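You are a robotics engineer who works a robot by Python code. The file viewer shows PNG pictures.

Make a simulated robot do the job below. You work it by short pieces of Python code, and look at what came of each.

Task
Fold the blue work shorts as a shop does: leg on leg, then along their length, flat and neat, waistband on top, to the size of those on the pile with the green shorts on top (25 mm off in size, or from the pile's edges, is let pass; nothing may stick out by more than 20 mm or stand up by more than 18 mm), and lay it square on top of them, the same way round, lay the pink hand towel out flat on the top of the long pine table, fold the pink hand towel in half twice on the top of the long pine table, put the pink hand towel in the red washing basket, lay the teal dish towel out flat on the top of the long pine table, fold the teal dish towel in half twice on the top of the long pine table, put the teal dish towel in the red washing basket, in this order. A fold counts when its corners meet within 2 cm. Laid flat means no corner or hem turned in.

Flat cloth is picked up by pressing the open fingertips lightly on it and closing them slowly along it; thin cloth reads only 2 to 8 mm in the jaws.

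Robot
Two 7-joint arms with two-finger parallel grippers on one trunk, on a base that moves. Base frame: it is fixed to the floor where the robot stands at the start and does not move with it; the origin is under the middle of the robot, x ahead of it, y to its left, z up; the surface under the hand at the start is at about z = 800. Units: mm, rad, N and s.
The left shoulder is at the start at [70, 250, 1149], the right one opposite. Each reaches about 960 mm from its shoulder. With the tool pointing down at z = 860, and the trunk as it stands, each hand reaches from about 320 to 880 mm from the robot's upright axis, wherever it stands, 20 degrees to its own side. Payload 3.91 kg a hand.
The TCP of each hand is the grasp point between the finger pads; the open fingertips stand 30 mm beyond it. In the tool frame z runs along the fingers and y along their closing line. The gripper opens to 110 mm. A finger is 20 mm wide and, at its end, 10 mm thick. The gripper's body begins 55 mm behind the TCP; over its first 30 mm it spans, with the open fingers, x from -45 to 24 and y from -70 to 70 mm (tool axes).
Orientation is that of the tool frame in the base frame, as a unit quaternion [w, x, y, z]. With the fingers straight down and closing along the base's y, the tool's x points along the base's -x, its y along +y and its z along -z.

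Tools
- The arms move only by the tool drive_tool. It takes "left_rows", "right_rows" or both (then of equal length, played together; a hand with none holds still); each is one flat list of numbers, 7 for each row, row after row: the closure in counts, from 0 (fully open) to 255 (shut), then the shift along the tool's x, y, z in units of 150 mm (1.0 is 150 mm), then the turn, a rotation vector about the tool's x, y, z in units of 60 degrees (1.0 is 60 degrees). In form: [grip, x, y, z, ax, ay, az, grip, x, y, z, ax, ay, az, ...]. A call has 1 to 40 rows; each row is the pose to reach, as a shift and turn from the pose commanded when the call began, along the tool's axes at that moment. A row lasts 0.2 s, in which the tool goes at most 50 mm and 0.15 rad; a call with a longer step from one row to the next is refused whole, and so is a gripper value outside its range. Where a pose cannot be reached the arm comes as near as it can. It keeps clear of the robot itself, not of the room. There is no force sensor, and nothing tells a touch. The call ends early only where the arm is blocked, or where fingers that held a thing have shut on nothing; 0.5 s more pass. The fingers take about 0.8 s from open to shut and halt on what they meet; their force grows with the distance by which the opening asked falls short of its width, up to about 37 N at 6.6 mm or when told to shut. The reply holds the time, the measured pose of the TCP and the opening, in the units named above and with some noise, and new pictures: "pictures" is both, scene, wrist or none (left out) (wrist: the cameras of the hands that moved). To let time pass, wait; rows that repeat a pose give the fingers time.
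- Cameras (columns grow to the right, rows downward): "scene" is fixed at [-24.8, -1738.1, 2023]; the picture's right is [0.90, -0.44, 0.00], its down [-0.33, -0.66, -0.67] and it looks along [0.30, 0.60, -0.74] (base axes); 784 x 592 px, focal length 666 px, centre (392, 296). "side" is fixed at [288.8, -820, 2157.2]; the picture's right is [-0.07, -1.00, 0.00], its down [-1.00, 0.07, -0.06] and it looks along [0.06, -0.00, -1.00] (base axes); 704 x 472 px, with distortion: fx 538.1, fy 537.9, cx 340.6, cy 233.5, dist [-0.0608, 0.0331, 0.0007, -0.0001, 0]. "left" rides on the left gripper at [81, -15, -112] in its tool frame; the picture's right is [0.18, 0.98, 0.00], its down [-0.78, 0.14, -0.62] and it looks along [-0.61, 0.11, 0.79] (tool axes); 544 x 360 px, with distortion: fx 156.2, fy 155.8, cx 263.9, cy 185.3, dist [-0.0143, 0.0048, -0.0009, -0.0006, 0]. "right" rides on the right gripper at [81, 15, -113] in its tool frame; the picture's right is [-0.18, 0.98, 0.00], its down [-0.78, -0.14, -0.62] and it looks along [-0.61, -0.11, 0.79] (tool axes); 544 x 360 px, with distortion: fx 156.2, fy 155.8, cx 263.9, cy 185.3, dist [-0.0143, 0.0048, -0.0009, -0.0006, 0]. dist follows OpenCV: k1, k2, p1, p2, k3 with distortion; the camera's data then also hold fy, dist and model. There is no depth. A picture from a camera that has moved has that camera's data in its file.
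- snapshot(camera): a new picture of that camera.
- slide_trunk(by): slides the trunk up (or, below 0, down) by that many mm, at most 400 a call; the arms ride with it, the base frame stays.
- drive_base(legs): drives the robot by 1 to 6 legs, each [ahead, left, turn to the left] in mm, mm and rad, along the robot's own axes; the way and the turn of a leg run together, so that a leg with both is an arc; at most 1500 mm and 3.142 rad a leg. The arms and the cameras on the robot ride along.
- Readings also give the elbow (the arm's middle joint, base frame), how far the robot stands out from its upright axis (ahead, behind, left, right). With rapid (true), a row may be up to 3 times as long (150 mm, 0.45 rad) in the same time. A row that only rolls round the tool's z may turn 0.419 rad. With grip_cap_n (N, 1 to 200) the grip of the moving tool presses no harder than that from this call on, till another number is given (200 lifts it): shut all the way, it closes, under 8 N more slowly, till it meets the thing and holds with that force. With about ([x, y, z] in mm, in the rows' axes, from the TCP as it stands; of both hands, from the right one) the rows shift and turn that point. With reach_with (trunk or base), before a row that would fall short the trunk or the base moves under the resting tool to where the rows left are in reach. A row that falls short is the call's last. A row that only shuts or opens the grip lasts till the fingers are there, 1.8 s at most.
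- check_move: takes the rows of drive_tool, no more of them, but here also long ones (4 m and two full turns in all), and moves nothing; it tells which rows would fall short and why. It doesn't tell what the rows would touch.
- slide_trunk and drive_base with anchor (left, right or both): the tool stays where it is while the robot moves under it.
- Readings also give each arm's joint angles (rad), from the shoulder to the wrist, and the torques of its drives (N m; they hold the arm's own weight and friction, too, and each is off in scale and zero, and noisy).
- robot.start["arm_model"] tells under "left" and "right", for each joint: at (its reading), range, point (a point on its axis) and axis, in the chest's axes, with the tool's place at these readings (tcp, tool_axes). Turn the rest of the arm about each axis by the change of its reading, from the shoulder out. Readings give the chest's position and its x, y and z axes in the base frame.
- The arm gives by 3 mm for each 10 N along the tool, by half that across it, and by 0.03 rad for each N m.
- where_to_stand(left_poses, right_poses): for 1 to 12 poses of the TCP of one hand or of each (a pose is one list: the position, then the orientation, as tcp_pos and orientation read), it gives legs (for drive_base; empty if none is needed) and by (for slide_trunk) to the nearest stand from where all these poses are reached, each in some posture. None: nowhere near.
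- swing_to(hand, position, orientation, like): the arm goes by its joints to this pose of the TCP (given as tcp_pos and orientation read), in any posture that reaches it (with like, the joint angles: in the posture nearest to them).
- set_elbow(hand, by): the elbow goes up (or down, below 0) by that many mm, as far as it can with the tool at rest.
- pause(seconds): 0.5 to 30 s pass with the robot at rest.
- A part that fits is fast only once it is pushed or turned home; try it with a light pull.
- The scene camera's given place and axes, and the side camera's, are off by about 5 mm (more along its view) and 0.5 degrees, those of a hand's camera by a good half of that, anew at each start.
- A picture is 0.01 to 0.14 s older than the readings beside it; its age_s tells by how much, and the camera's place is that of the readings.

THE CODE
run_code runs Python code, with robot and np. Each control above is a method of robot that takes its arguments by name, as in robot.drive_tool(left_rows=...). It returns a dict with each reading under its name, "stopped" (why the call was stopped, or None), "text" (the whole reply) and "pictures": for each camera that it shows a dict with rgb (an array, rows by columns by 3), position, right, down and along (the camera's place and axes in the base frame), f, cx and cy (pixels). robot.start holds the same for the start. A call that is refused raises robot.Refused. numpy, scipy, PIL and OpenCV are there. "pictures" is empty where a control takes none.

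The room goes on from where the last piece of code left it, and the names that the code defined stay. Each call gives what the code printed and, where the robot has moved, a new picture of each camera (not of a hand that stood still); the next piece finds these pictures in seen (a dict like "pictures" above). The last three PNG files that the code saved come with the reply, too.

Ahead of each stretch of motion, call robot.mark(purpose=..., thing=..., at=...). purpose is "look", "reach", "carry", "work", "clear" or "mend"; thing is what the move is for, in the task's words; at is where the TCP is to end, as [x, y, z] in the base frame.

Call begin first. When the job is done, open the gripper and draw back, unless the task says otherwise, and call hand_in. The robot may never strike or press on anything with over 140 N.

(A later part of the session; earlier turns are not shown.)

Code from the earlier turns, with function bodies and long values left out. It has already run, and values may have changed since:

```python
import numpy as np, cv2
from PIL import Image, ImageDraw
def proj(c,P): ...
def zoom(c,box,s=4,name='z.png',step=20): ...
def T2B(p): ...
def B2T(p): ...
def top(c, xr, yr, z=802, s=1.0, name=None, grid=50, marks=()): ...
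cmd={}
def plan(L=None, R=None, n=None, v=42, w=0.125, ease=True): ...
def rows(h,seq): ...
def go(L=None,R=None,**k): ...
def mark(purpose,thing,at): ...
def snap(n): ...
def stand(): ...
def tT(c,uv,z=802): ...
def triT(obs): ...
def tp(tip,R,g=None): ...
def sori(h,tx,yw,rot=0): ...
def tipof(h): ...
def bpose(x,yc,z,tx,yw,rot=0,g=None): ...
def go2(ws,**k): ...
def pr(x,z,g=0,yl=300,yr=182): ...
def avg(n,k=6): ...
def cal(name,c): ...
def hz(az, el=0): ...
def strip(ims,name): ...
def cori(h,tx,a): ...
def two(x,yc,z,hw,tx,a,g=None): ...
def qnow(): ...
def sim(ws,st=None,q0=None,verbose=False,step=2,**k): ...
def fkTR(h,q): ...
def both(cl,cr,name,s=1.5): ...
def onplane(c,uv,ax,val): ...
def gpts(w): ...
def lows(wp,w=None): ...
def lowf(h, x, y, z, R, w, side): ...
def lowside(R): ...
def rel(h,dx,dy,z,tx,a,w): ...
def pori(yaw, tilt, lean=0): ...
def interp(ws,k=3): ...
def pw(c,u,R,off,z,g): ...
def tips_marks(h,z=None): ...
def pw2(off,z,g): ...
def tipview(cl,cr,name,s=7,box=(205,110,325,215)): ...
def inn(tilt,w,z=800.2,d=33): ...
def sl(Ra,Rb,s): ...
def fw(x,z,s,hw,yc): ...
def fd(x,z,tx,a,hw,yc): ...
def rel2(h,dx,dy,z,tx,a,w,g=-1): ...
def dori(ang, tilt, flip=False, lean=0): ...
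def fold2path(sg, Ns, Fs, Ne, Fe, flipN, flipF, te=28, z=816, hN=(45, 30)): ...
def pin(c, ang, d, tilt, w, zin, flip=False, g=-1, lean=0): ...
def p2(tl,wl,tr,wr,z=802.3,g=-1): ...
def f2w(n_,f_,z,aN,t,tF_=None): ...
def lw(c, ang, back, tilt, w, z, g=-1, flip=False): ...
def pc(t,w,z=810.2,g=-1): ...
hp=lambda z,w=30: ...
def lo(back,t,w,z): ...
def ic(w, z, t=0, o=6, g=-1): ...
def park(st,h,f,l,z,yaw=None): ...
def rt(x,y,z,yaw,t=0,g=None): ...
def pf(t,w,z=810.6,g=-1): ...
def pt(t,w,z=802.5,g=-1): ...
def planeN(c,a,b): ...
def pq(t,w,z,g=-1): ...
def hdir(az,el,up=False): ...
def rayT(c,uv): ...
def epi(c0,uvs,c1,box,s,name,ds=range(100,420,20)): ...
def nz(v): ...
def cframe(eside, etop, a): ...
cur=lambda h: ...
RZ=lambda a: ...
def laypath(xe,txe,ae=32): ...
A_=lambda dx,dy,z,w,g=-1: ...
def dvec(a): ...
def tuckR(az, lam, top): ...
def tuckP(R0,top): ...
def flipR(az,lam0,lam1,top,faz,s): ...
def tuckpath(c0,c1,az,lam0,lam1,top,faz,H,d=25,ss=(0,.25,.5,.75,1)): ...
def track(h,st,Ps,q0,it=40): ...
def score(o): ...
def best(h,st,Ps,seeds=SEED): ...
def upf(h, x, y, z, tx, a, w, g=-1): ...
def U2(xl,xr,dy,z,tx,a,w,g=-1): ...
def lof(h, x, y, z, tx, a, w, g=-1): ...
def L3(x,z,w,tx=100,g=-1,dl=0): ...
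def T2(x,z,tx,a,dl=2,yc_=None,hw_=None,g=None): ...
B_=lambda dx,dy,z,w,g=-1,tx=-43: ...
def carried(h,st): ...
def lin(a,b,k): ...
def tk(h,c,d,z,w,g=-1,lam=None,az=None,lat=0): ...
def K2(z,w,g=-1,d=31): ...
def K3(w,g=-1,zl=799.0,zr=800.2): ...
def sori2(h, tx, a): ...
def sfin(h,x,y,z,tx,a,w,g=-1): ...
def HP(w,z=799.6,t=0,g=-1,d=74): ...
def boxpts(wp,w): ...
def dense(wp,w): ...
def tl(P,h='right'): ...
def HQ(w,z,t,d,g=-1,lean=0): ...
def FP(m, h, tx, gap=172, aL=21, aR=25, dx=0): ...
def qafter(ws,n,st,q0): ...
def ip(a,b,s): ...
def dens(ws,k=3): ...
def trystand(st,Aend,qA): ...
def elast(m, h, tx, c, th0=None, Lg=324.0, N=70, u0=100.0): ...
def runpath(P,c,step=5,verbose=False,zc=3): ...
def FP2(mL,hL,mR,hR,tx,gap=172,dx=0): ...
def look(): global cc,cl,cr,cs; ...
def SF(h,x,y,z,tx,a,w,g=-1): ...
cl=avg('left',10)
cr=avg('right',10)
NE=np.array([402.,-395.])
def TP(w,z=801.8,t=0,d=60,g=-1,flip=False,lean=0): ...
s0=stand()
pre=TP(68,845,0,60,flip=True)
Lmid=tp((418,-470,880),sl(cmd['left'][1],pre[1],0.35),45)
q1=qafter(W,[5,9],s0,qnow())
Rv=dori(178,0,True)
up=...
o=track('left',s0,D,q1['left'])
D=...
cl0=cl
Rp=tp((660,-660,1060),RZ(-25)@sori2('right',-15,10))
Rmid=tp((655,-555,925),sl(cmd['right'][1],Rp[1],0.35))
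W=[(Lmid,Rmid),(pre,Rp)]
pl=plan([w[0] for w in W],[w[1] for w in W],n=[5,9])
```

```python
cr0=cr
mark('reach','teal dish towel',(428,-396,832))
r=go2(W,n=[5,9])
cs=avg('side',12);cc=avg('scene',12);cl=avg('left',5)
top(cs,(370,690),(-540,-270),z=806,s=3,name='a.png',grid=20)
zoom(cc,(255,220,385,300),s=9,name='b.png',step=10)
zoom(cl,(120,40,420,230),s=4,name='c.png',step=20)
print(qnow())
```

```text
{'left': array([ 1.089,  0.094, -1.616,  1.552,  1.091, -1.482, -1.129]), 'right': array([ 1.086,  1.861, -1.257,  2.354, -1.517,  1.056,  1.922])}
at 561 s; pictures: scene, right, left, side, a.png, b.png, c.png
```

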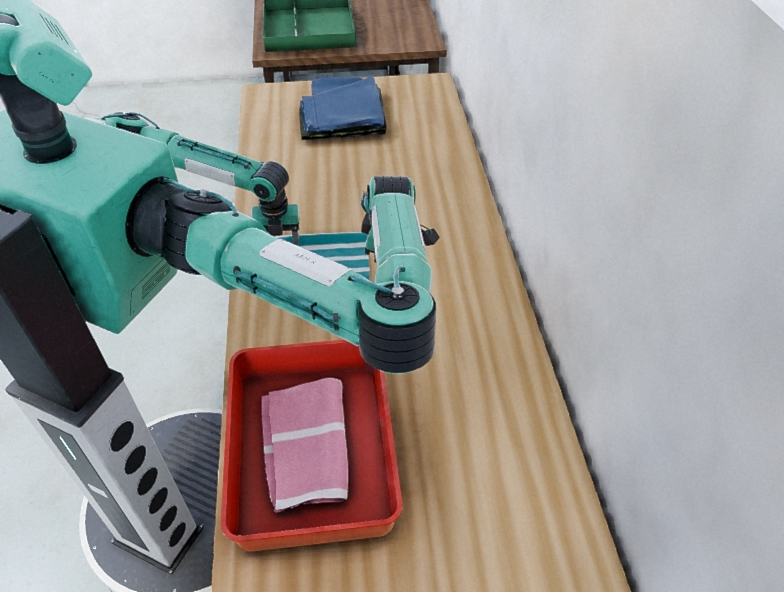

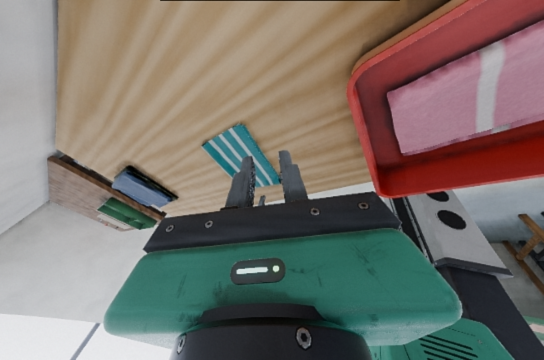

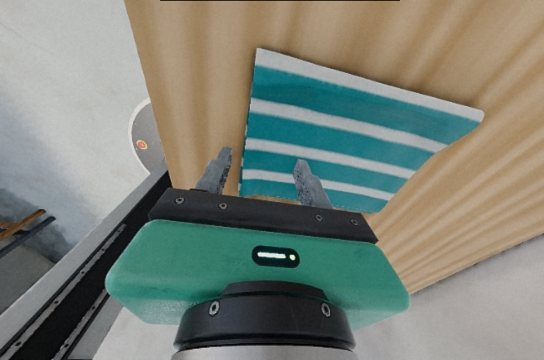

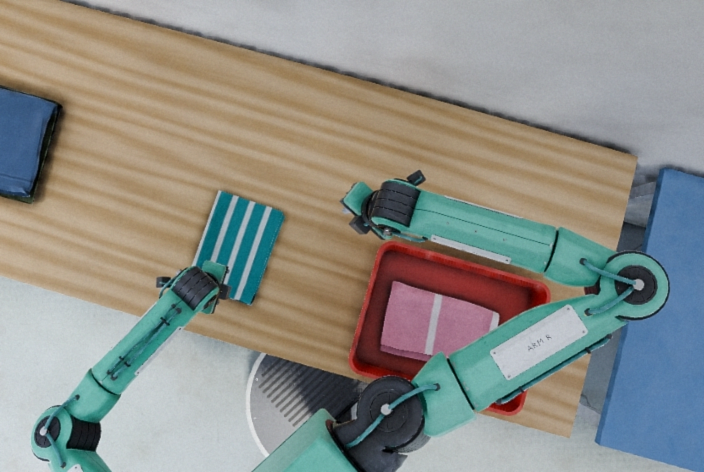

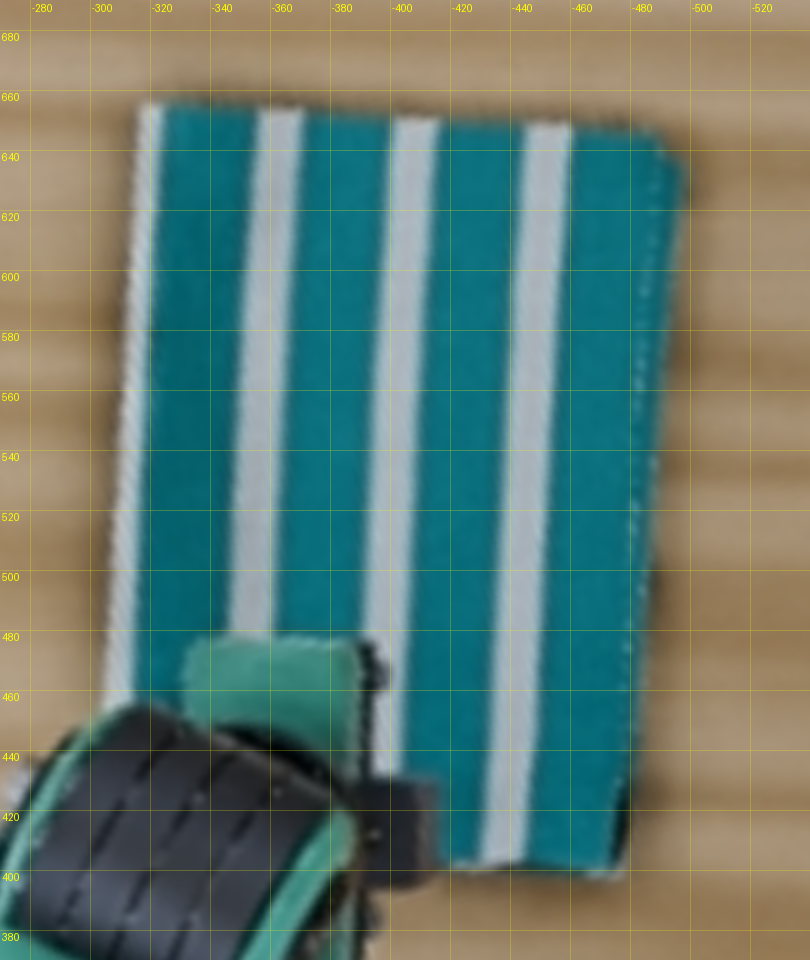

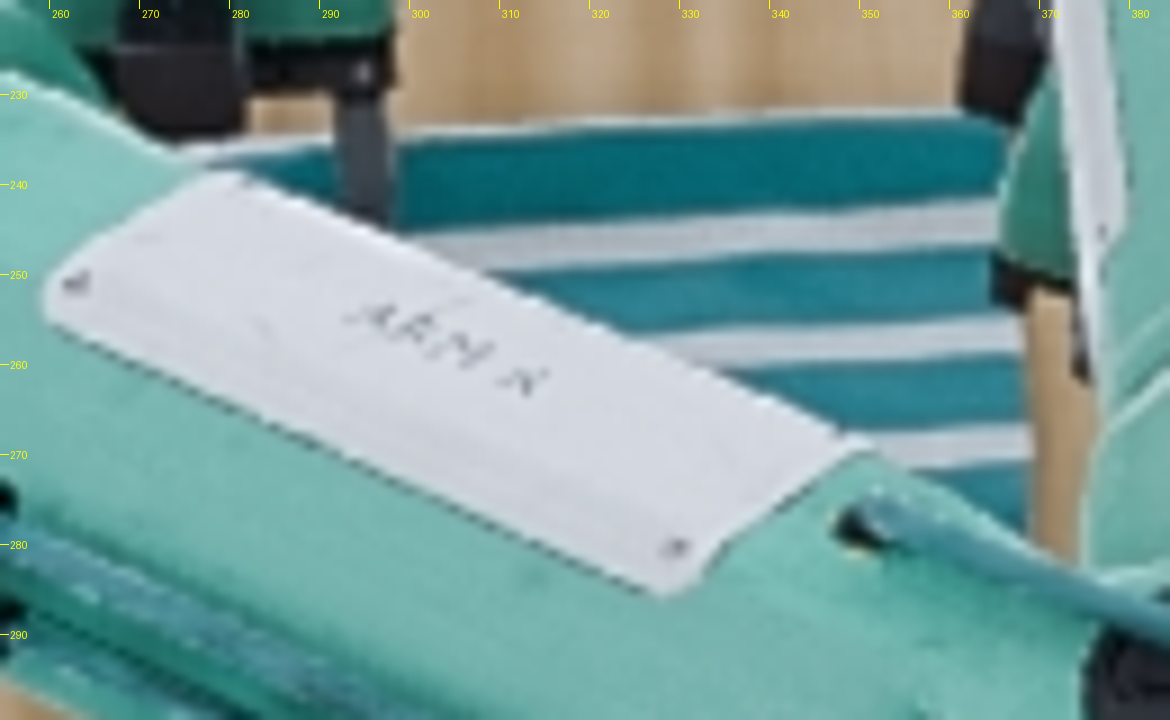

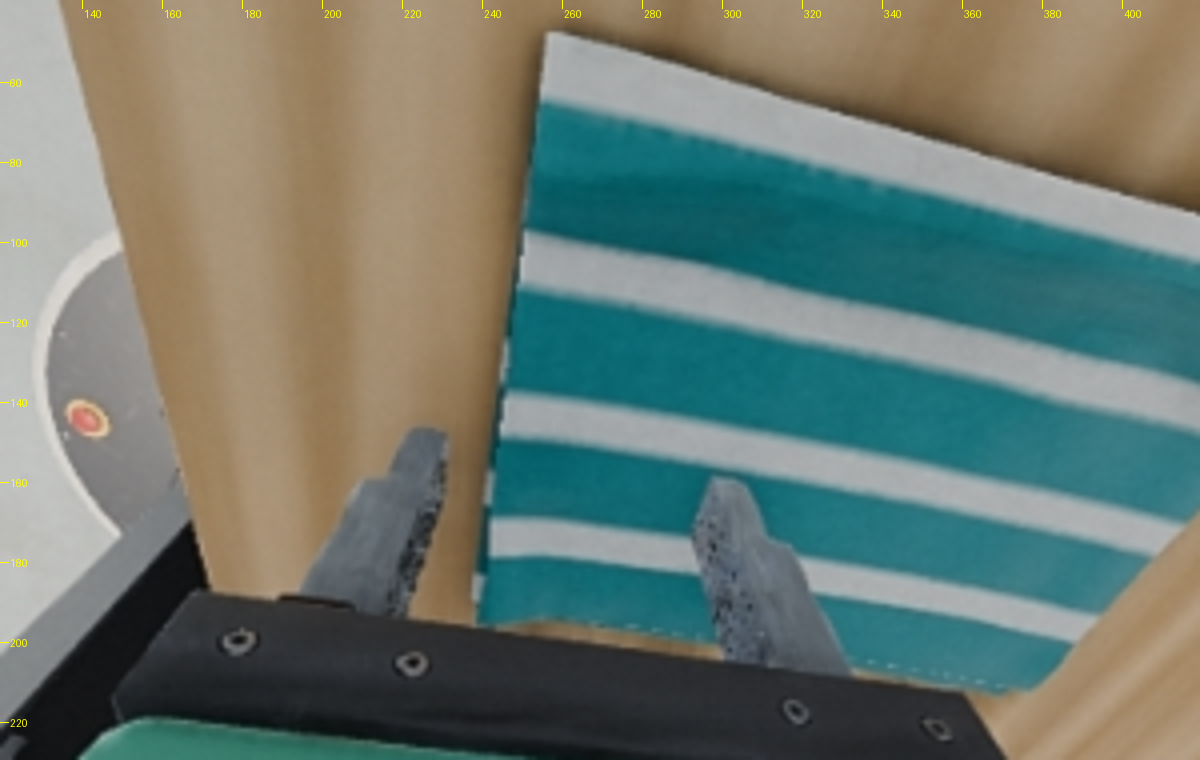

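```python
cs=avg('side',25);cr=avg('right',10)
def enh(im):
    a=np.asarray(im).astype(float); return Image.fromarray((255*(a/255)**0.6).astype(np.uint8))
i1=top(cs,(615,665),(-515,-465),z=805,s=14,name='im',grid=10)
i2=top(cs,(380,430),(-500,-450),z=805,s=14,name='im',grid=10)
strip([i1,i2],'a.png')
i3=enh(top(cr0,(615,665),(-515,-465),z=802,s=14,name='im',grid=10))
i4=enh(top(cr0,(615,665),(-515,-465),z=806,s=14,name='im',grid=10))
strip([i3,i4],'b.png')
u=proj(cs,T2B(np.array([399.,-474,806])))
print(triT([(cs,u),(cl0,(251,126.5))]))
print(triT([(cs,u),(cl,(239.5,195))]), triT([(cl0,(251,126.5)),(cl,(239.5,195))]))
zoom(cr,(370,100,430,170),s=12,name='c.png',step=10)
```

```text
(array([ 399.8, -475. ,  815.9]), [array([-0.2,  0. ]), array([-0.5,  0.3])])
(array([ 401.2, -474.5,  809.4]), [array([ 0.2, -0.7]), array([-1.2, -0. ])]) (array([ 403.3, -471.5,  812.5]), [array([ 0. , -0.1]), array([0.1, 0.1])])
at 561 s; pictures: a.png, b.png, c.png
```

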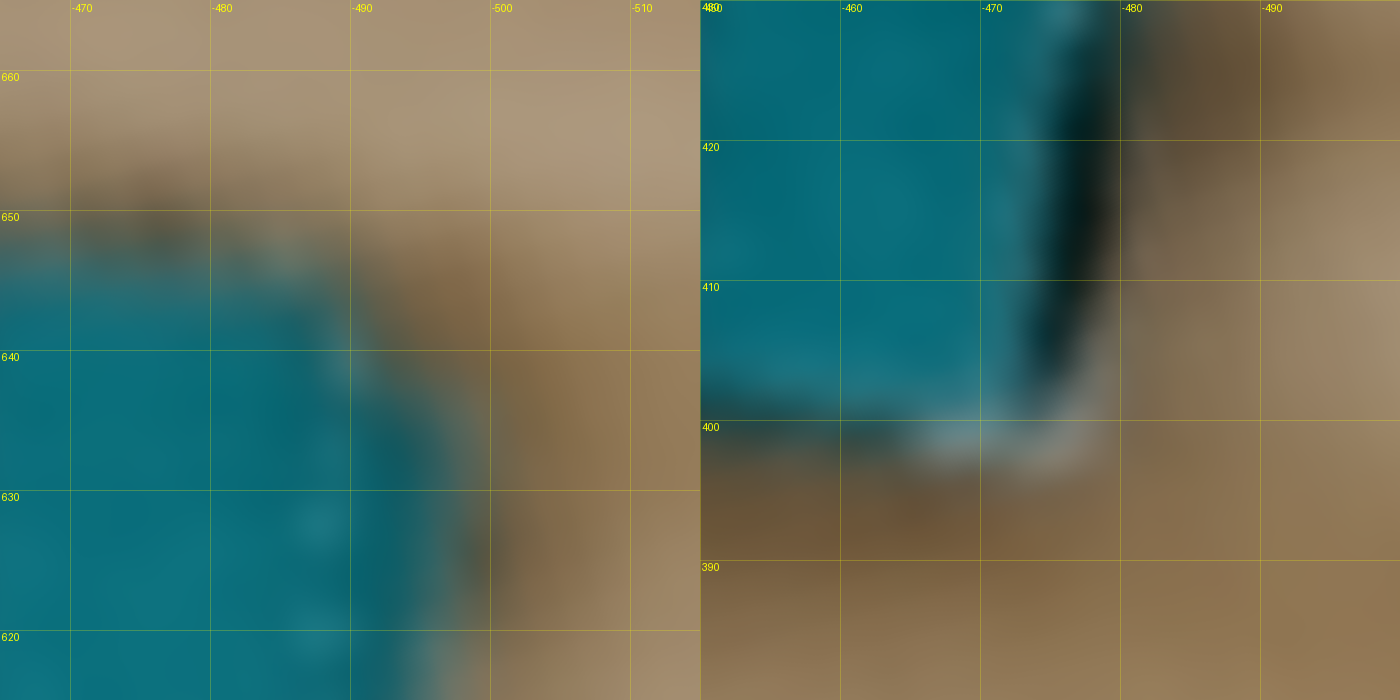

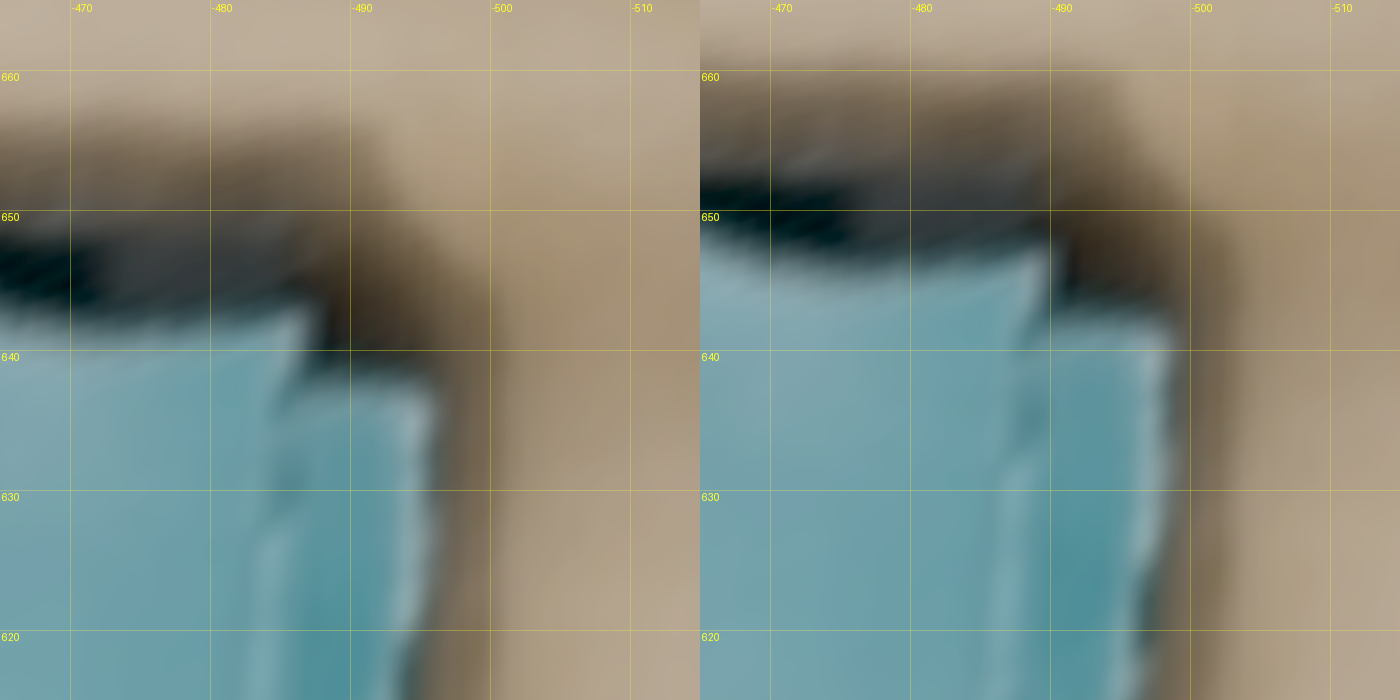

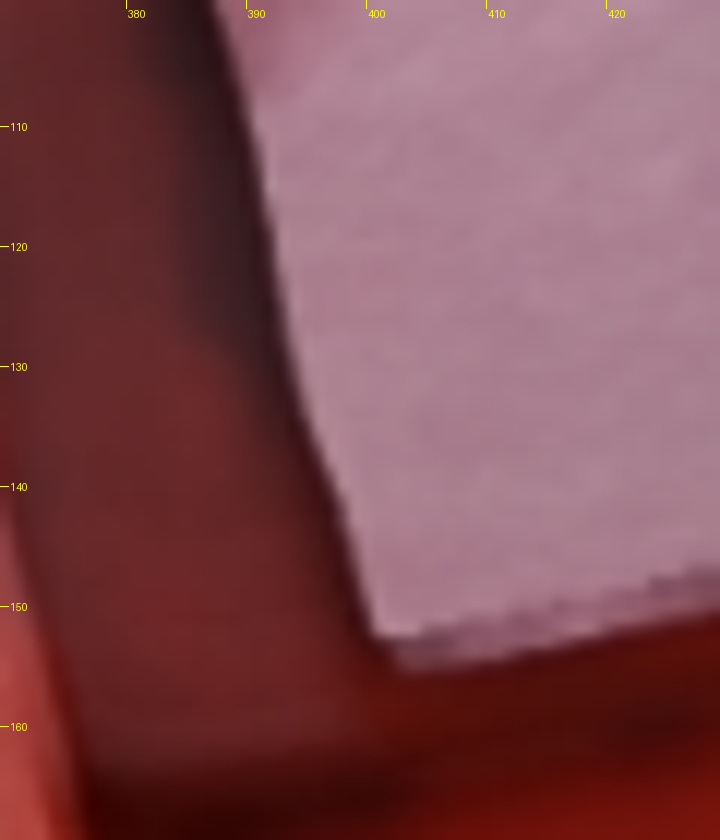

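```python
print([tT(cl,uv,804).round(1) for uv in [(249,100),(244,140),(241,165)]])
w=TP(68,801.8,-2,62,flip=True)
R=w[1]
for s in (1,-1): print((w[0]+R@np.array([0,s*34,30])).round(1))
r=go(L=[TP(68,812,-2,62,flip=True),w],n=[3,3],grip_cap_n=12)
P=B2T(np.array(r['left_tcp_pos']));print(P.round(1),cmd['left'][0].round(1))
cl=avg('left',5)
zoom(cl,(180,100,360,220),s=6,name='c.png',step=10)
```

```text
[array([ 405.9, -344.8,  804. ]), array([ 403.6, -388.9,  804. ]), array([ 401.9, -424.5,  804. ])]
[ 464.  -397.2  801.8]
[ 396.  -394.8  799.4]
[ 430.4 -396.2  831. ] [ 429.  -395.9  830.6]
at 563 s; pictures: scene, left, side, c.png
```

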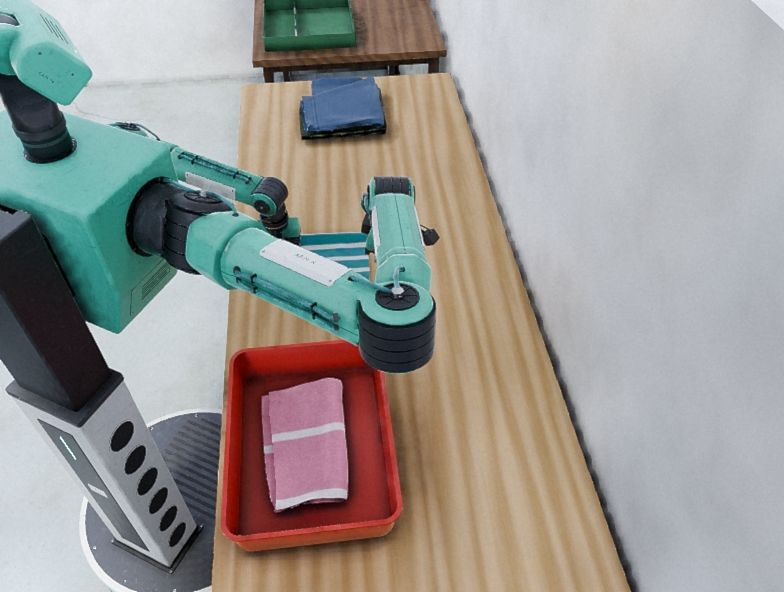

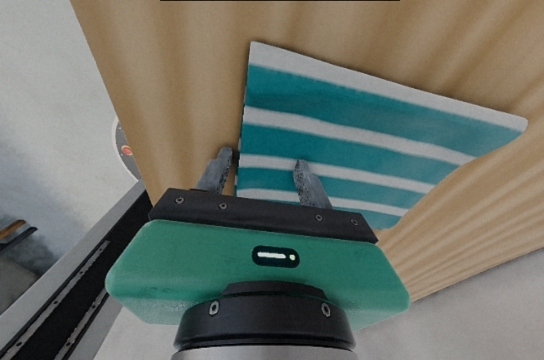

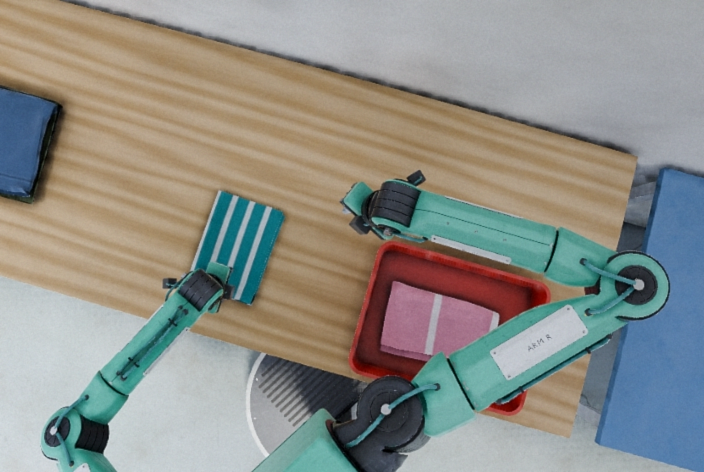

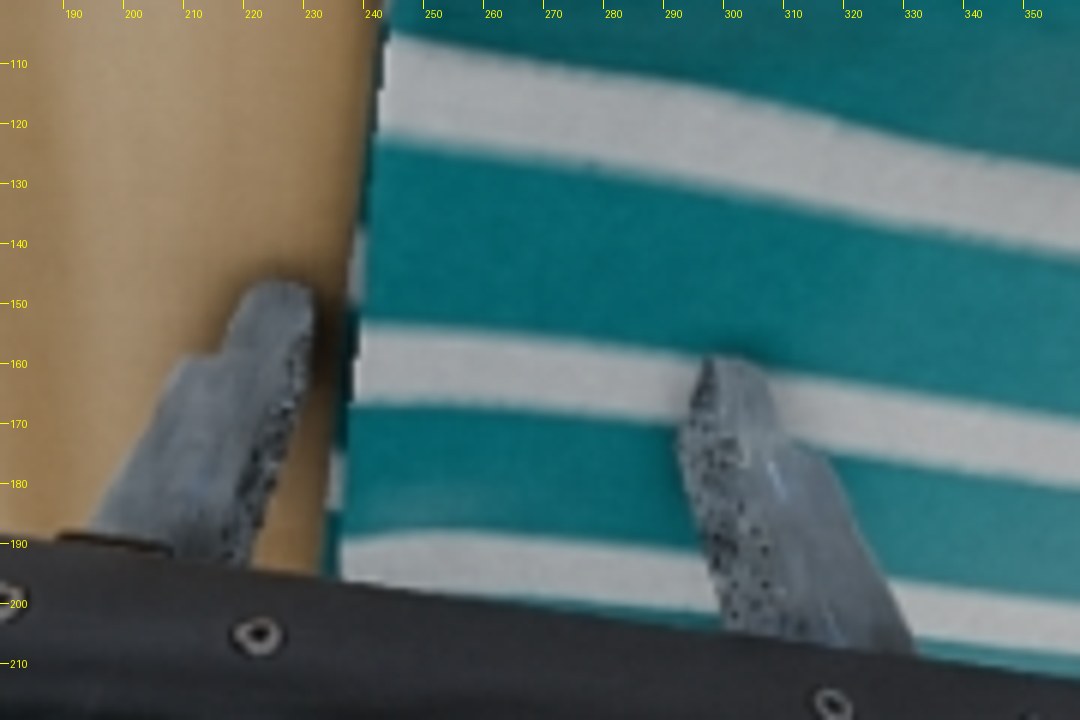

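```python
def TC(w,g=-1,z=800.5): return TP(w,z,-np.degrees(np.arcsin(1.2/(w+10))),62,g,True)
ws=[TC(68)]+[TC(w) for w in range(64,35,-4)]
r=go(L=ws,n=[2]+[1]*(len(ws)-1),grip_cap_n=12)
P=B2T(np.array(r['left_tcp_pos']));print(P.round(1),cmd['left'][0].round(1),r['left_gripper_width'])
cl=avg('left',5);cs=avg('side',5)
zoom(cl,(160,20,400,220),s=5,name='c.png',step=10)
top(cs,(370,690),(-540,-270),z=806,s=3,name='a.png',grid=20)
```

```text
[ 447.2 -396.3  831.3] [ 445.2 -396.5  830. ] 38.5
at 565 s; pictures: scene, left, side, c.png, a.png
```

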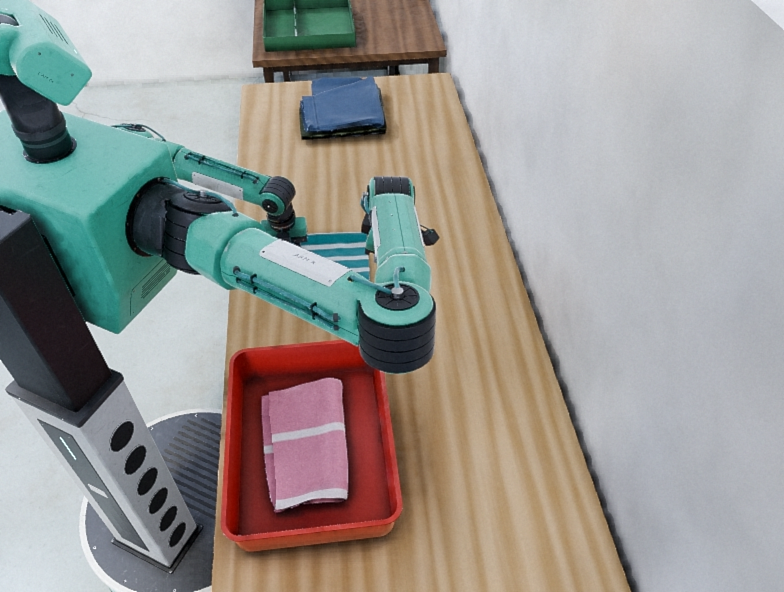

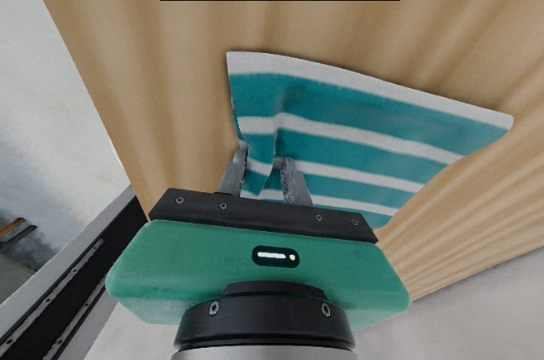

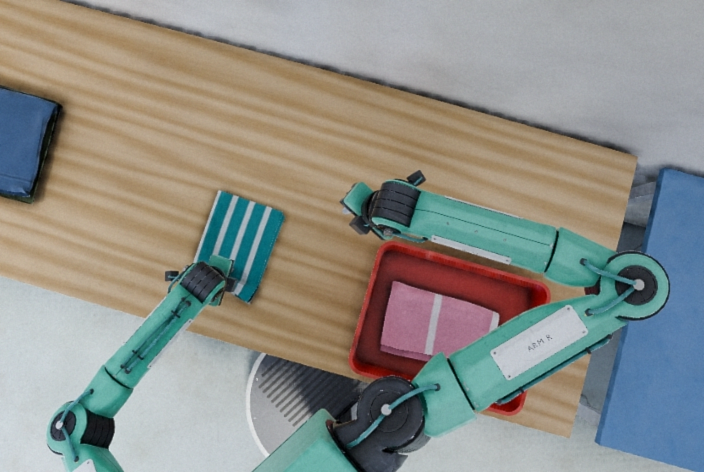

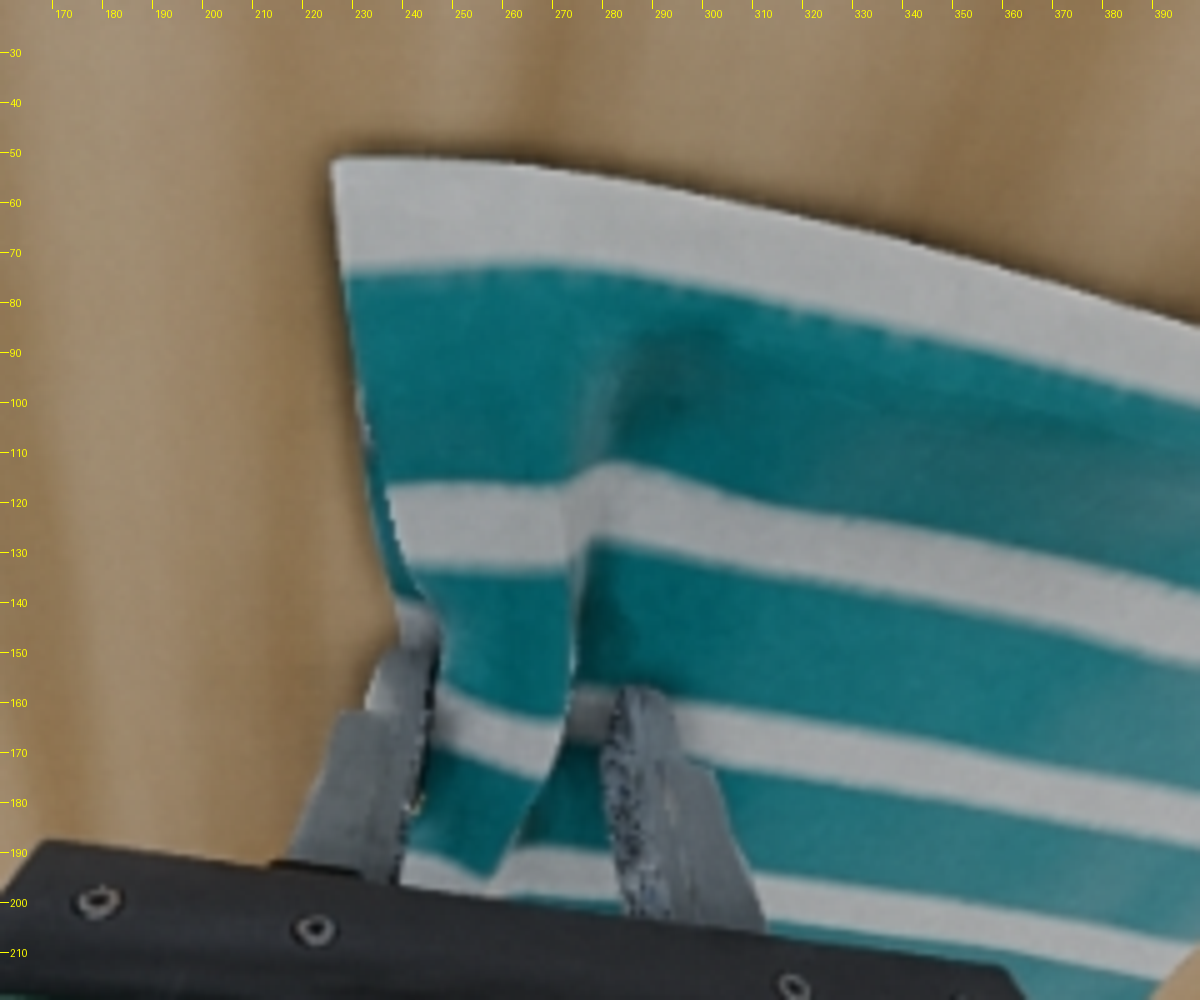

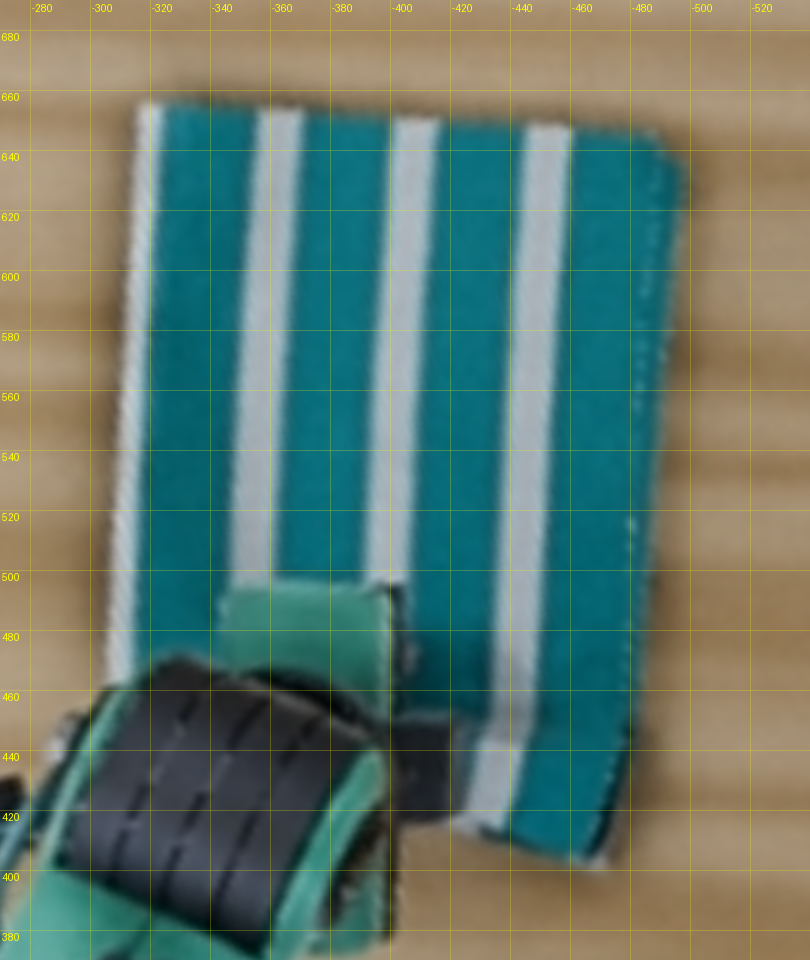

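```python
ws=[TC(w) for w in range(32,15,-4)]+[TC(12),TC(7,0,800.8),TC(7,0,800.8)]
r=go(L=ws,n=[1]*(len(ws)-2)+[2,3],grip_cap_n=12)
P=B2T(np.array(r['left_tcp_pos']));print(P.round(1),cmd['left'][0].round(1),r['left_gripper_width'])
cl=avg('left',5);cs=avg('side',5)
zoom(cl,(160,20,400,220),s=5,name='c.png',step=10)
top(cs,(370,690),(-540,-270),z=806,s=3,name='a.png',grid=20)
```

```text
[ 459.8 -396.7  831.7] [ 458.4 -397.   830.5] 8.4
at 568 s; pictures: scene, left, side, c.png, a.png
```

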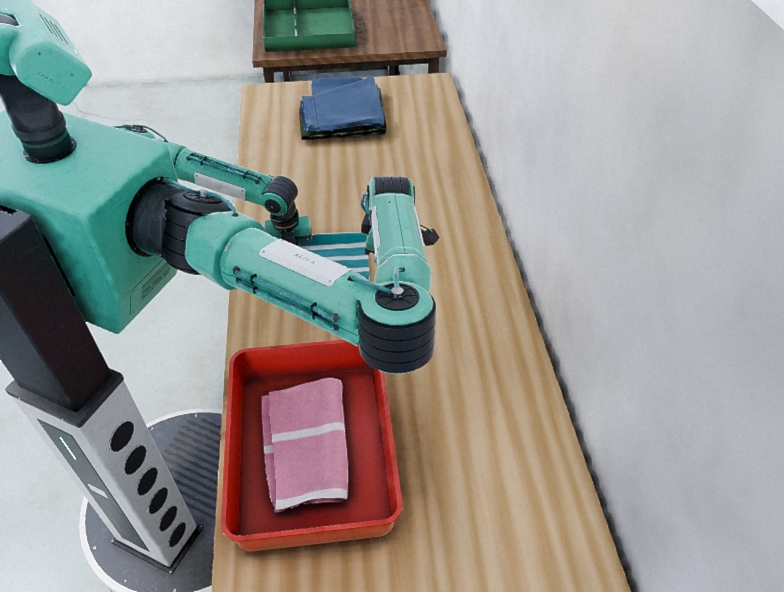

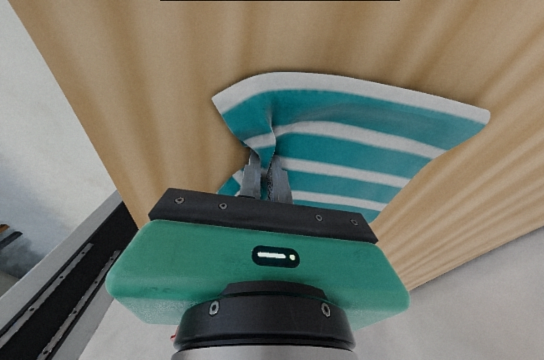

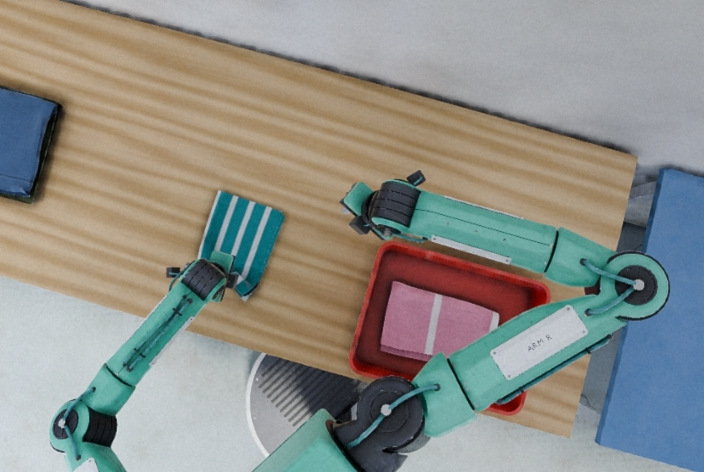

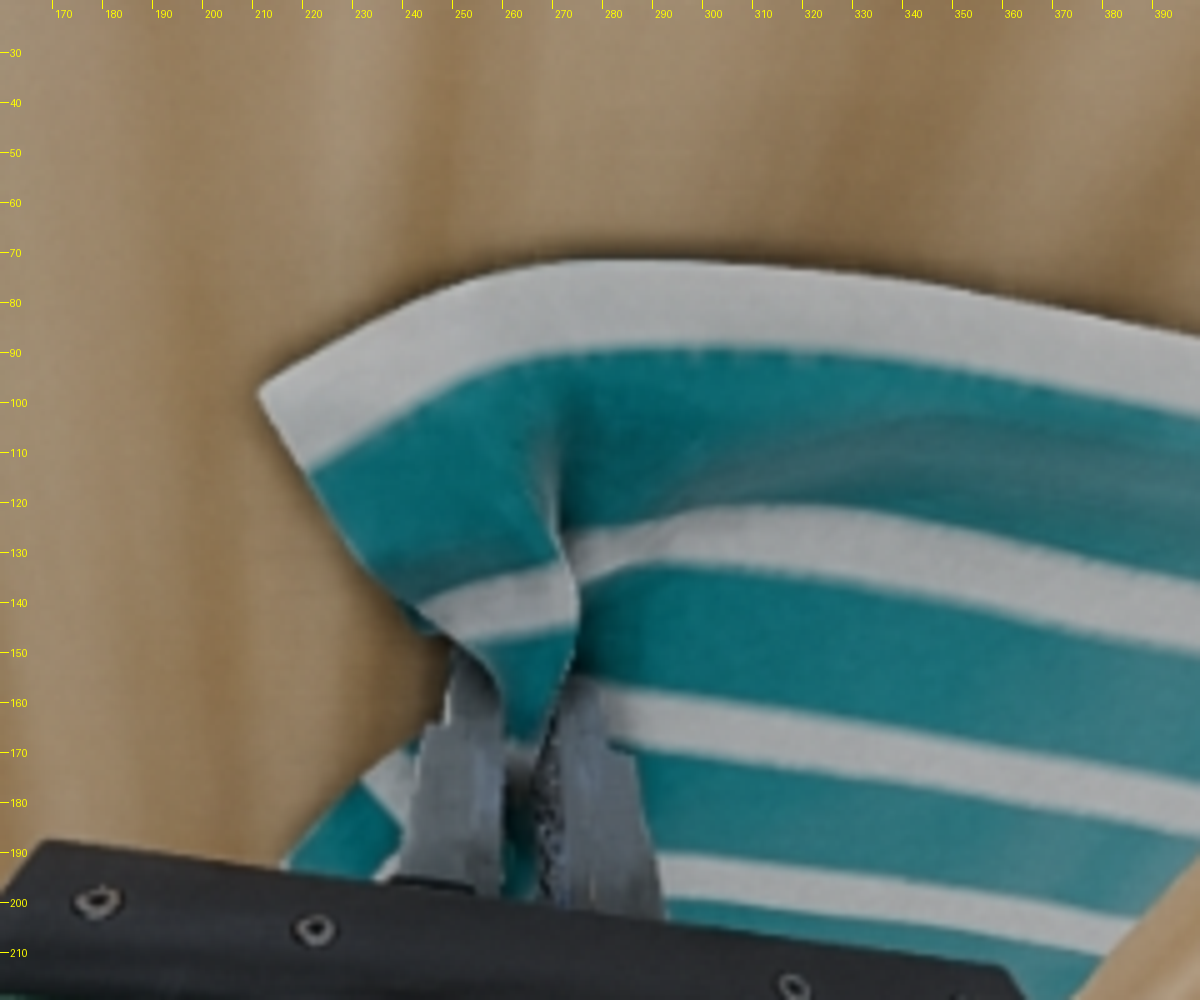

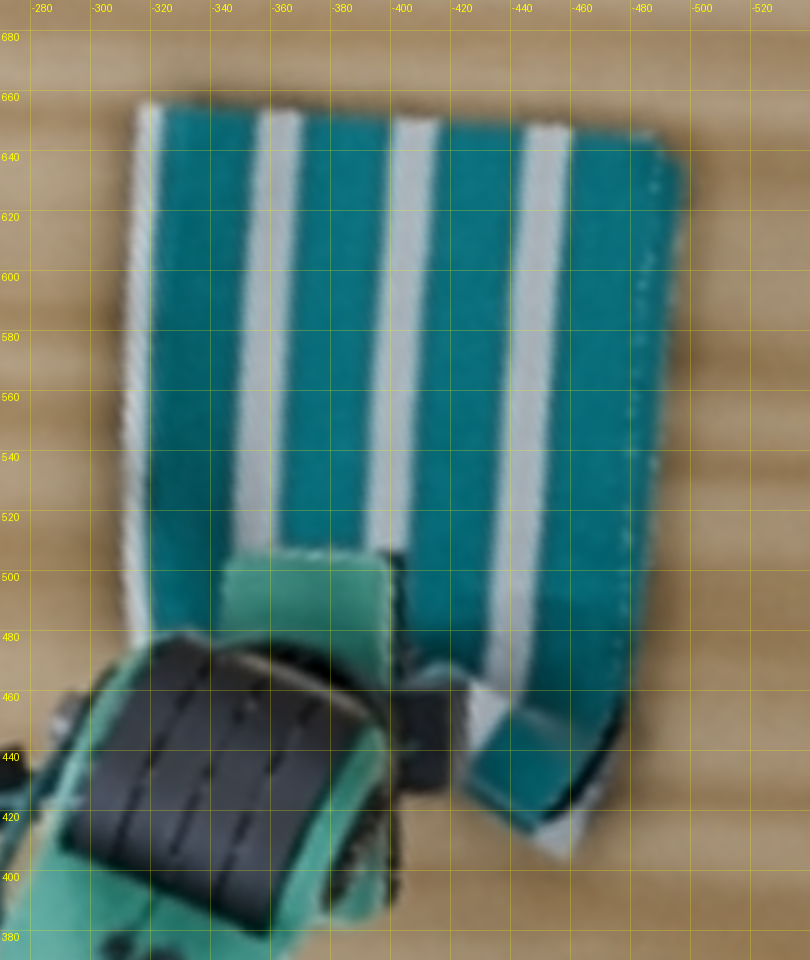

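```python
mark('carry','teal dish towel',(468,-872,868))
Rv=dori(178,0,True)
ws=[tp((478,-398,852),Rv),tp((522,-399,920),Rv),tp((572,-401,980),Rv),tp((580,-402,1030),Rv),tp((560,-405,1090),Rv)]
r=go(L=ws,n=[4,4,4,3,3])
print(r['left_gripper_width'],qnow())
cl=avg('left',5);cs=avg('side',5);cc=avg('scene',6);cr=avg('right',5)
zoom(cl,(140,40,420,220),s=4,name='c.png',step=20)
zoom(cc,(260,110,420,280),s=6,name='b.png',step=10)
zoom(cr,(100,100,330,300),s=4,name='a.png',step=20)
```

```text
6.6 {'left': array([ 1.454, -0.215, -1.372,  1.227,  1.377, -1.738, -1.203]), 'right': array([ 1.087,  1.861, -1.253,  2.356, -1.515,  1.059,  1.922])}
at 573 s; pictures: scene, left, side, c.png, b.png, a.png
```

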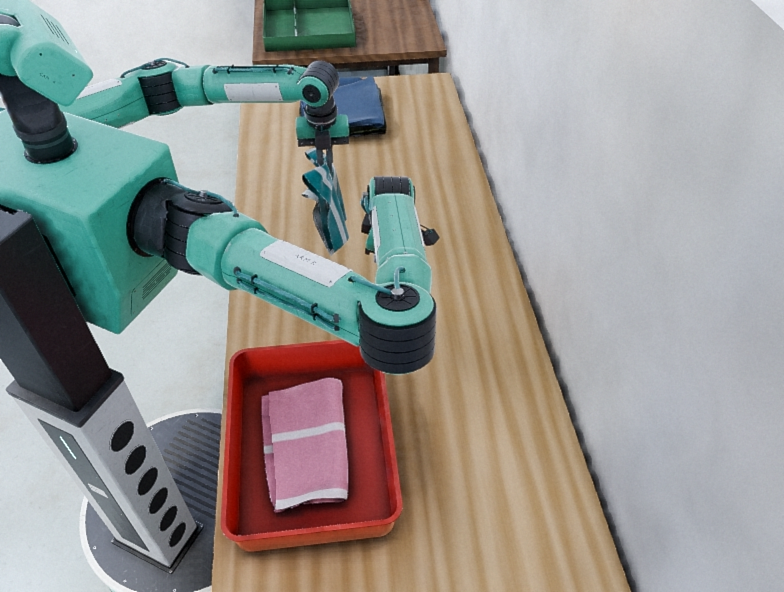

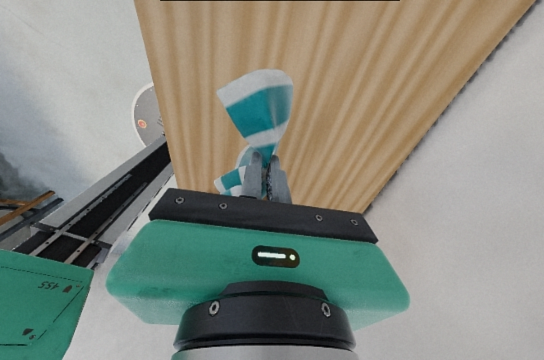

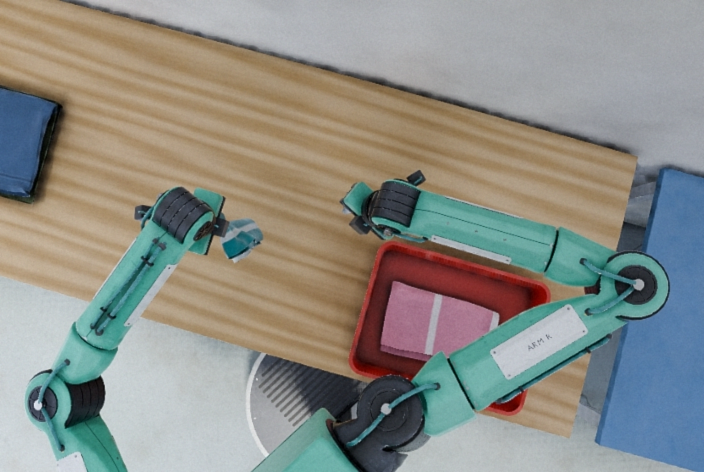

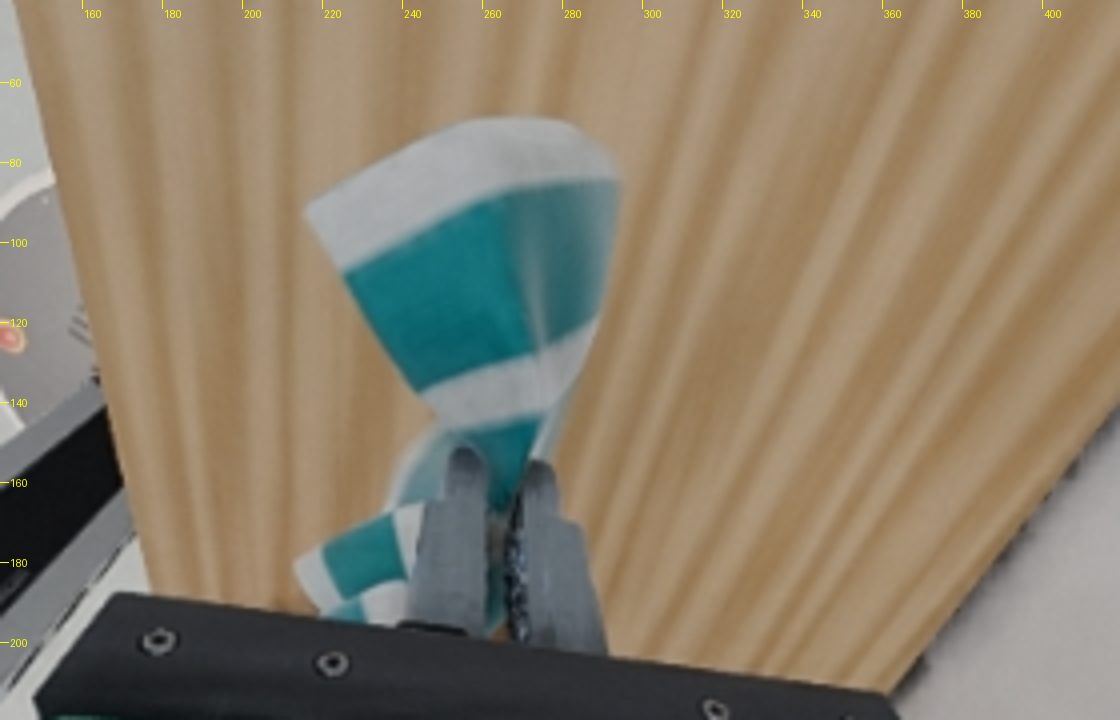

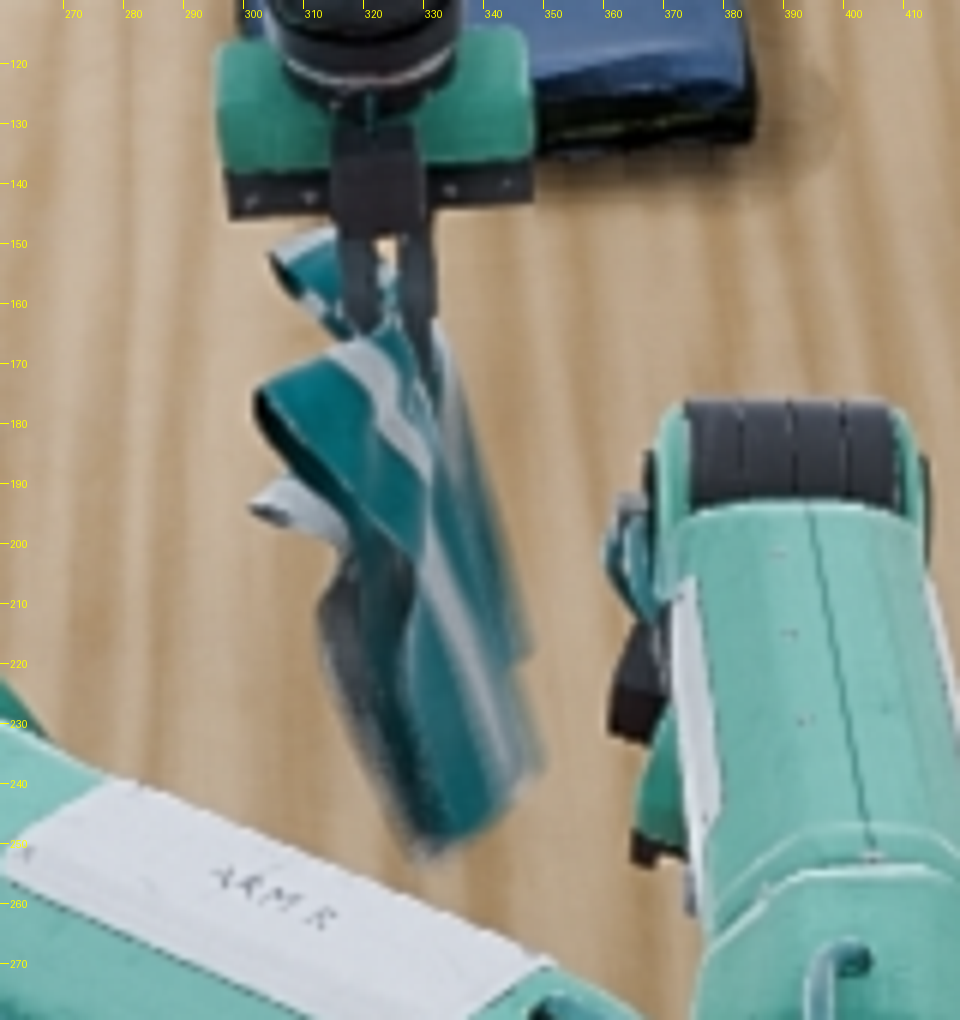

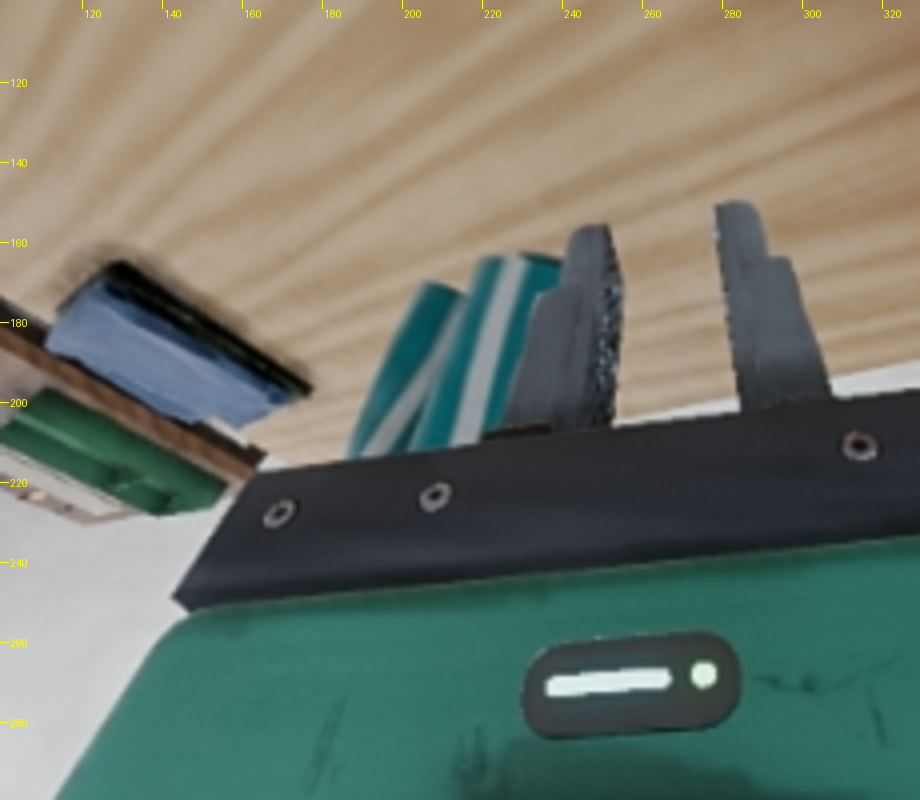

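```python
import time
time.sleep(2)
cl=snap('left');cs=avg('side',2);cc=avg('scene',2);cr=snap('right')
zoom(cc,(280,135,380,265),s=8,name='b.png',step=10)
zoom(cs,(190,185,290,285),s=9,name='c.png',step=10)
zoom(cr,(170,140,300,230),s=7,name='a.png',step=10)
print(tipof('left'))
```

```text
[ 560. -405. 1090.]
at 574 s; pictures: b.png, c.png, a.png
```

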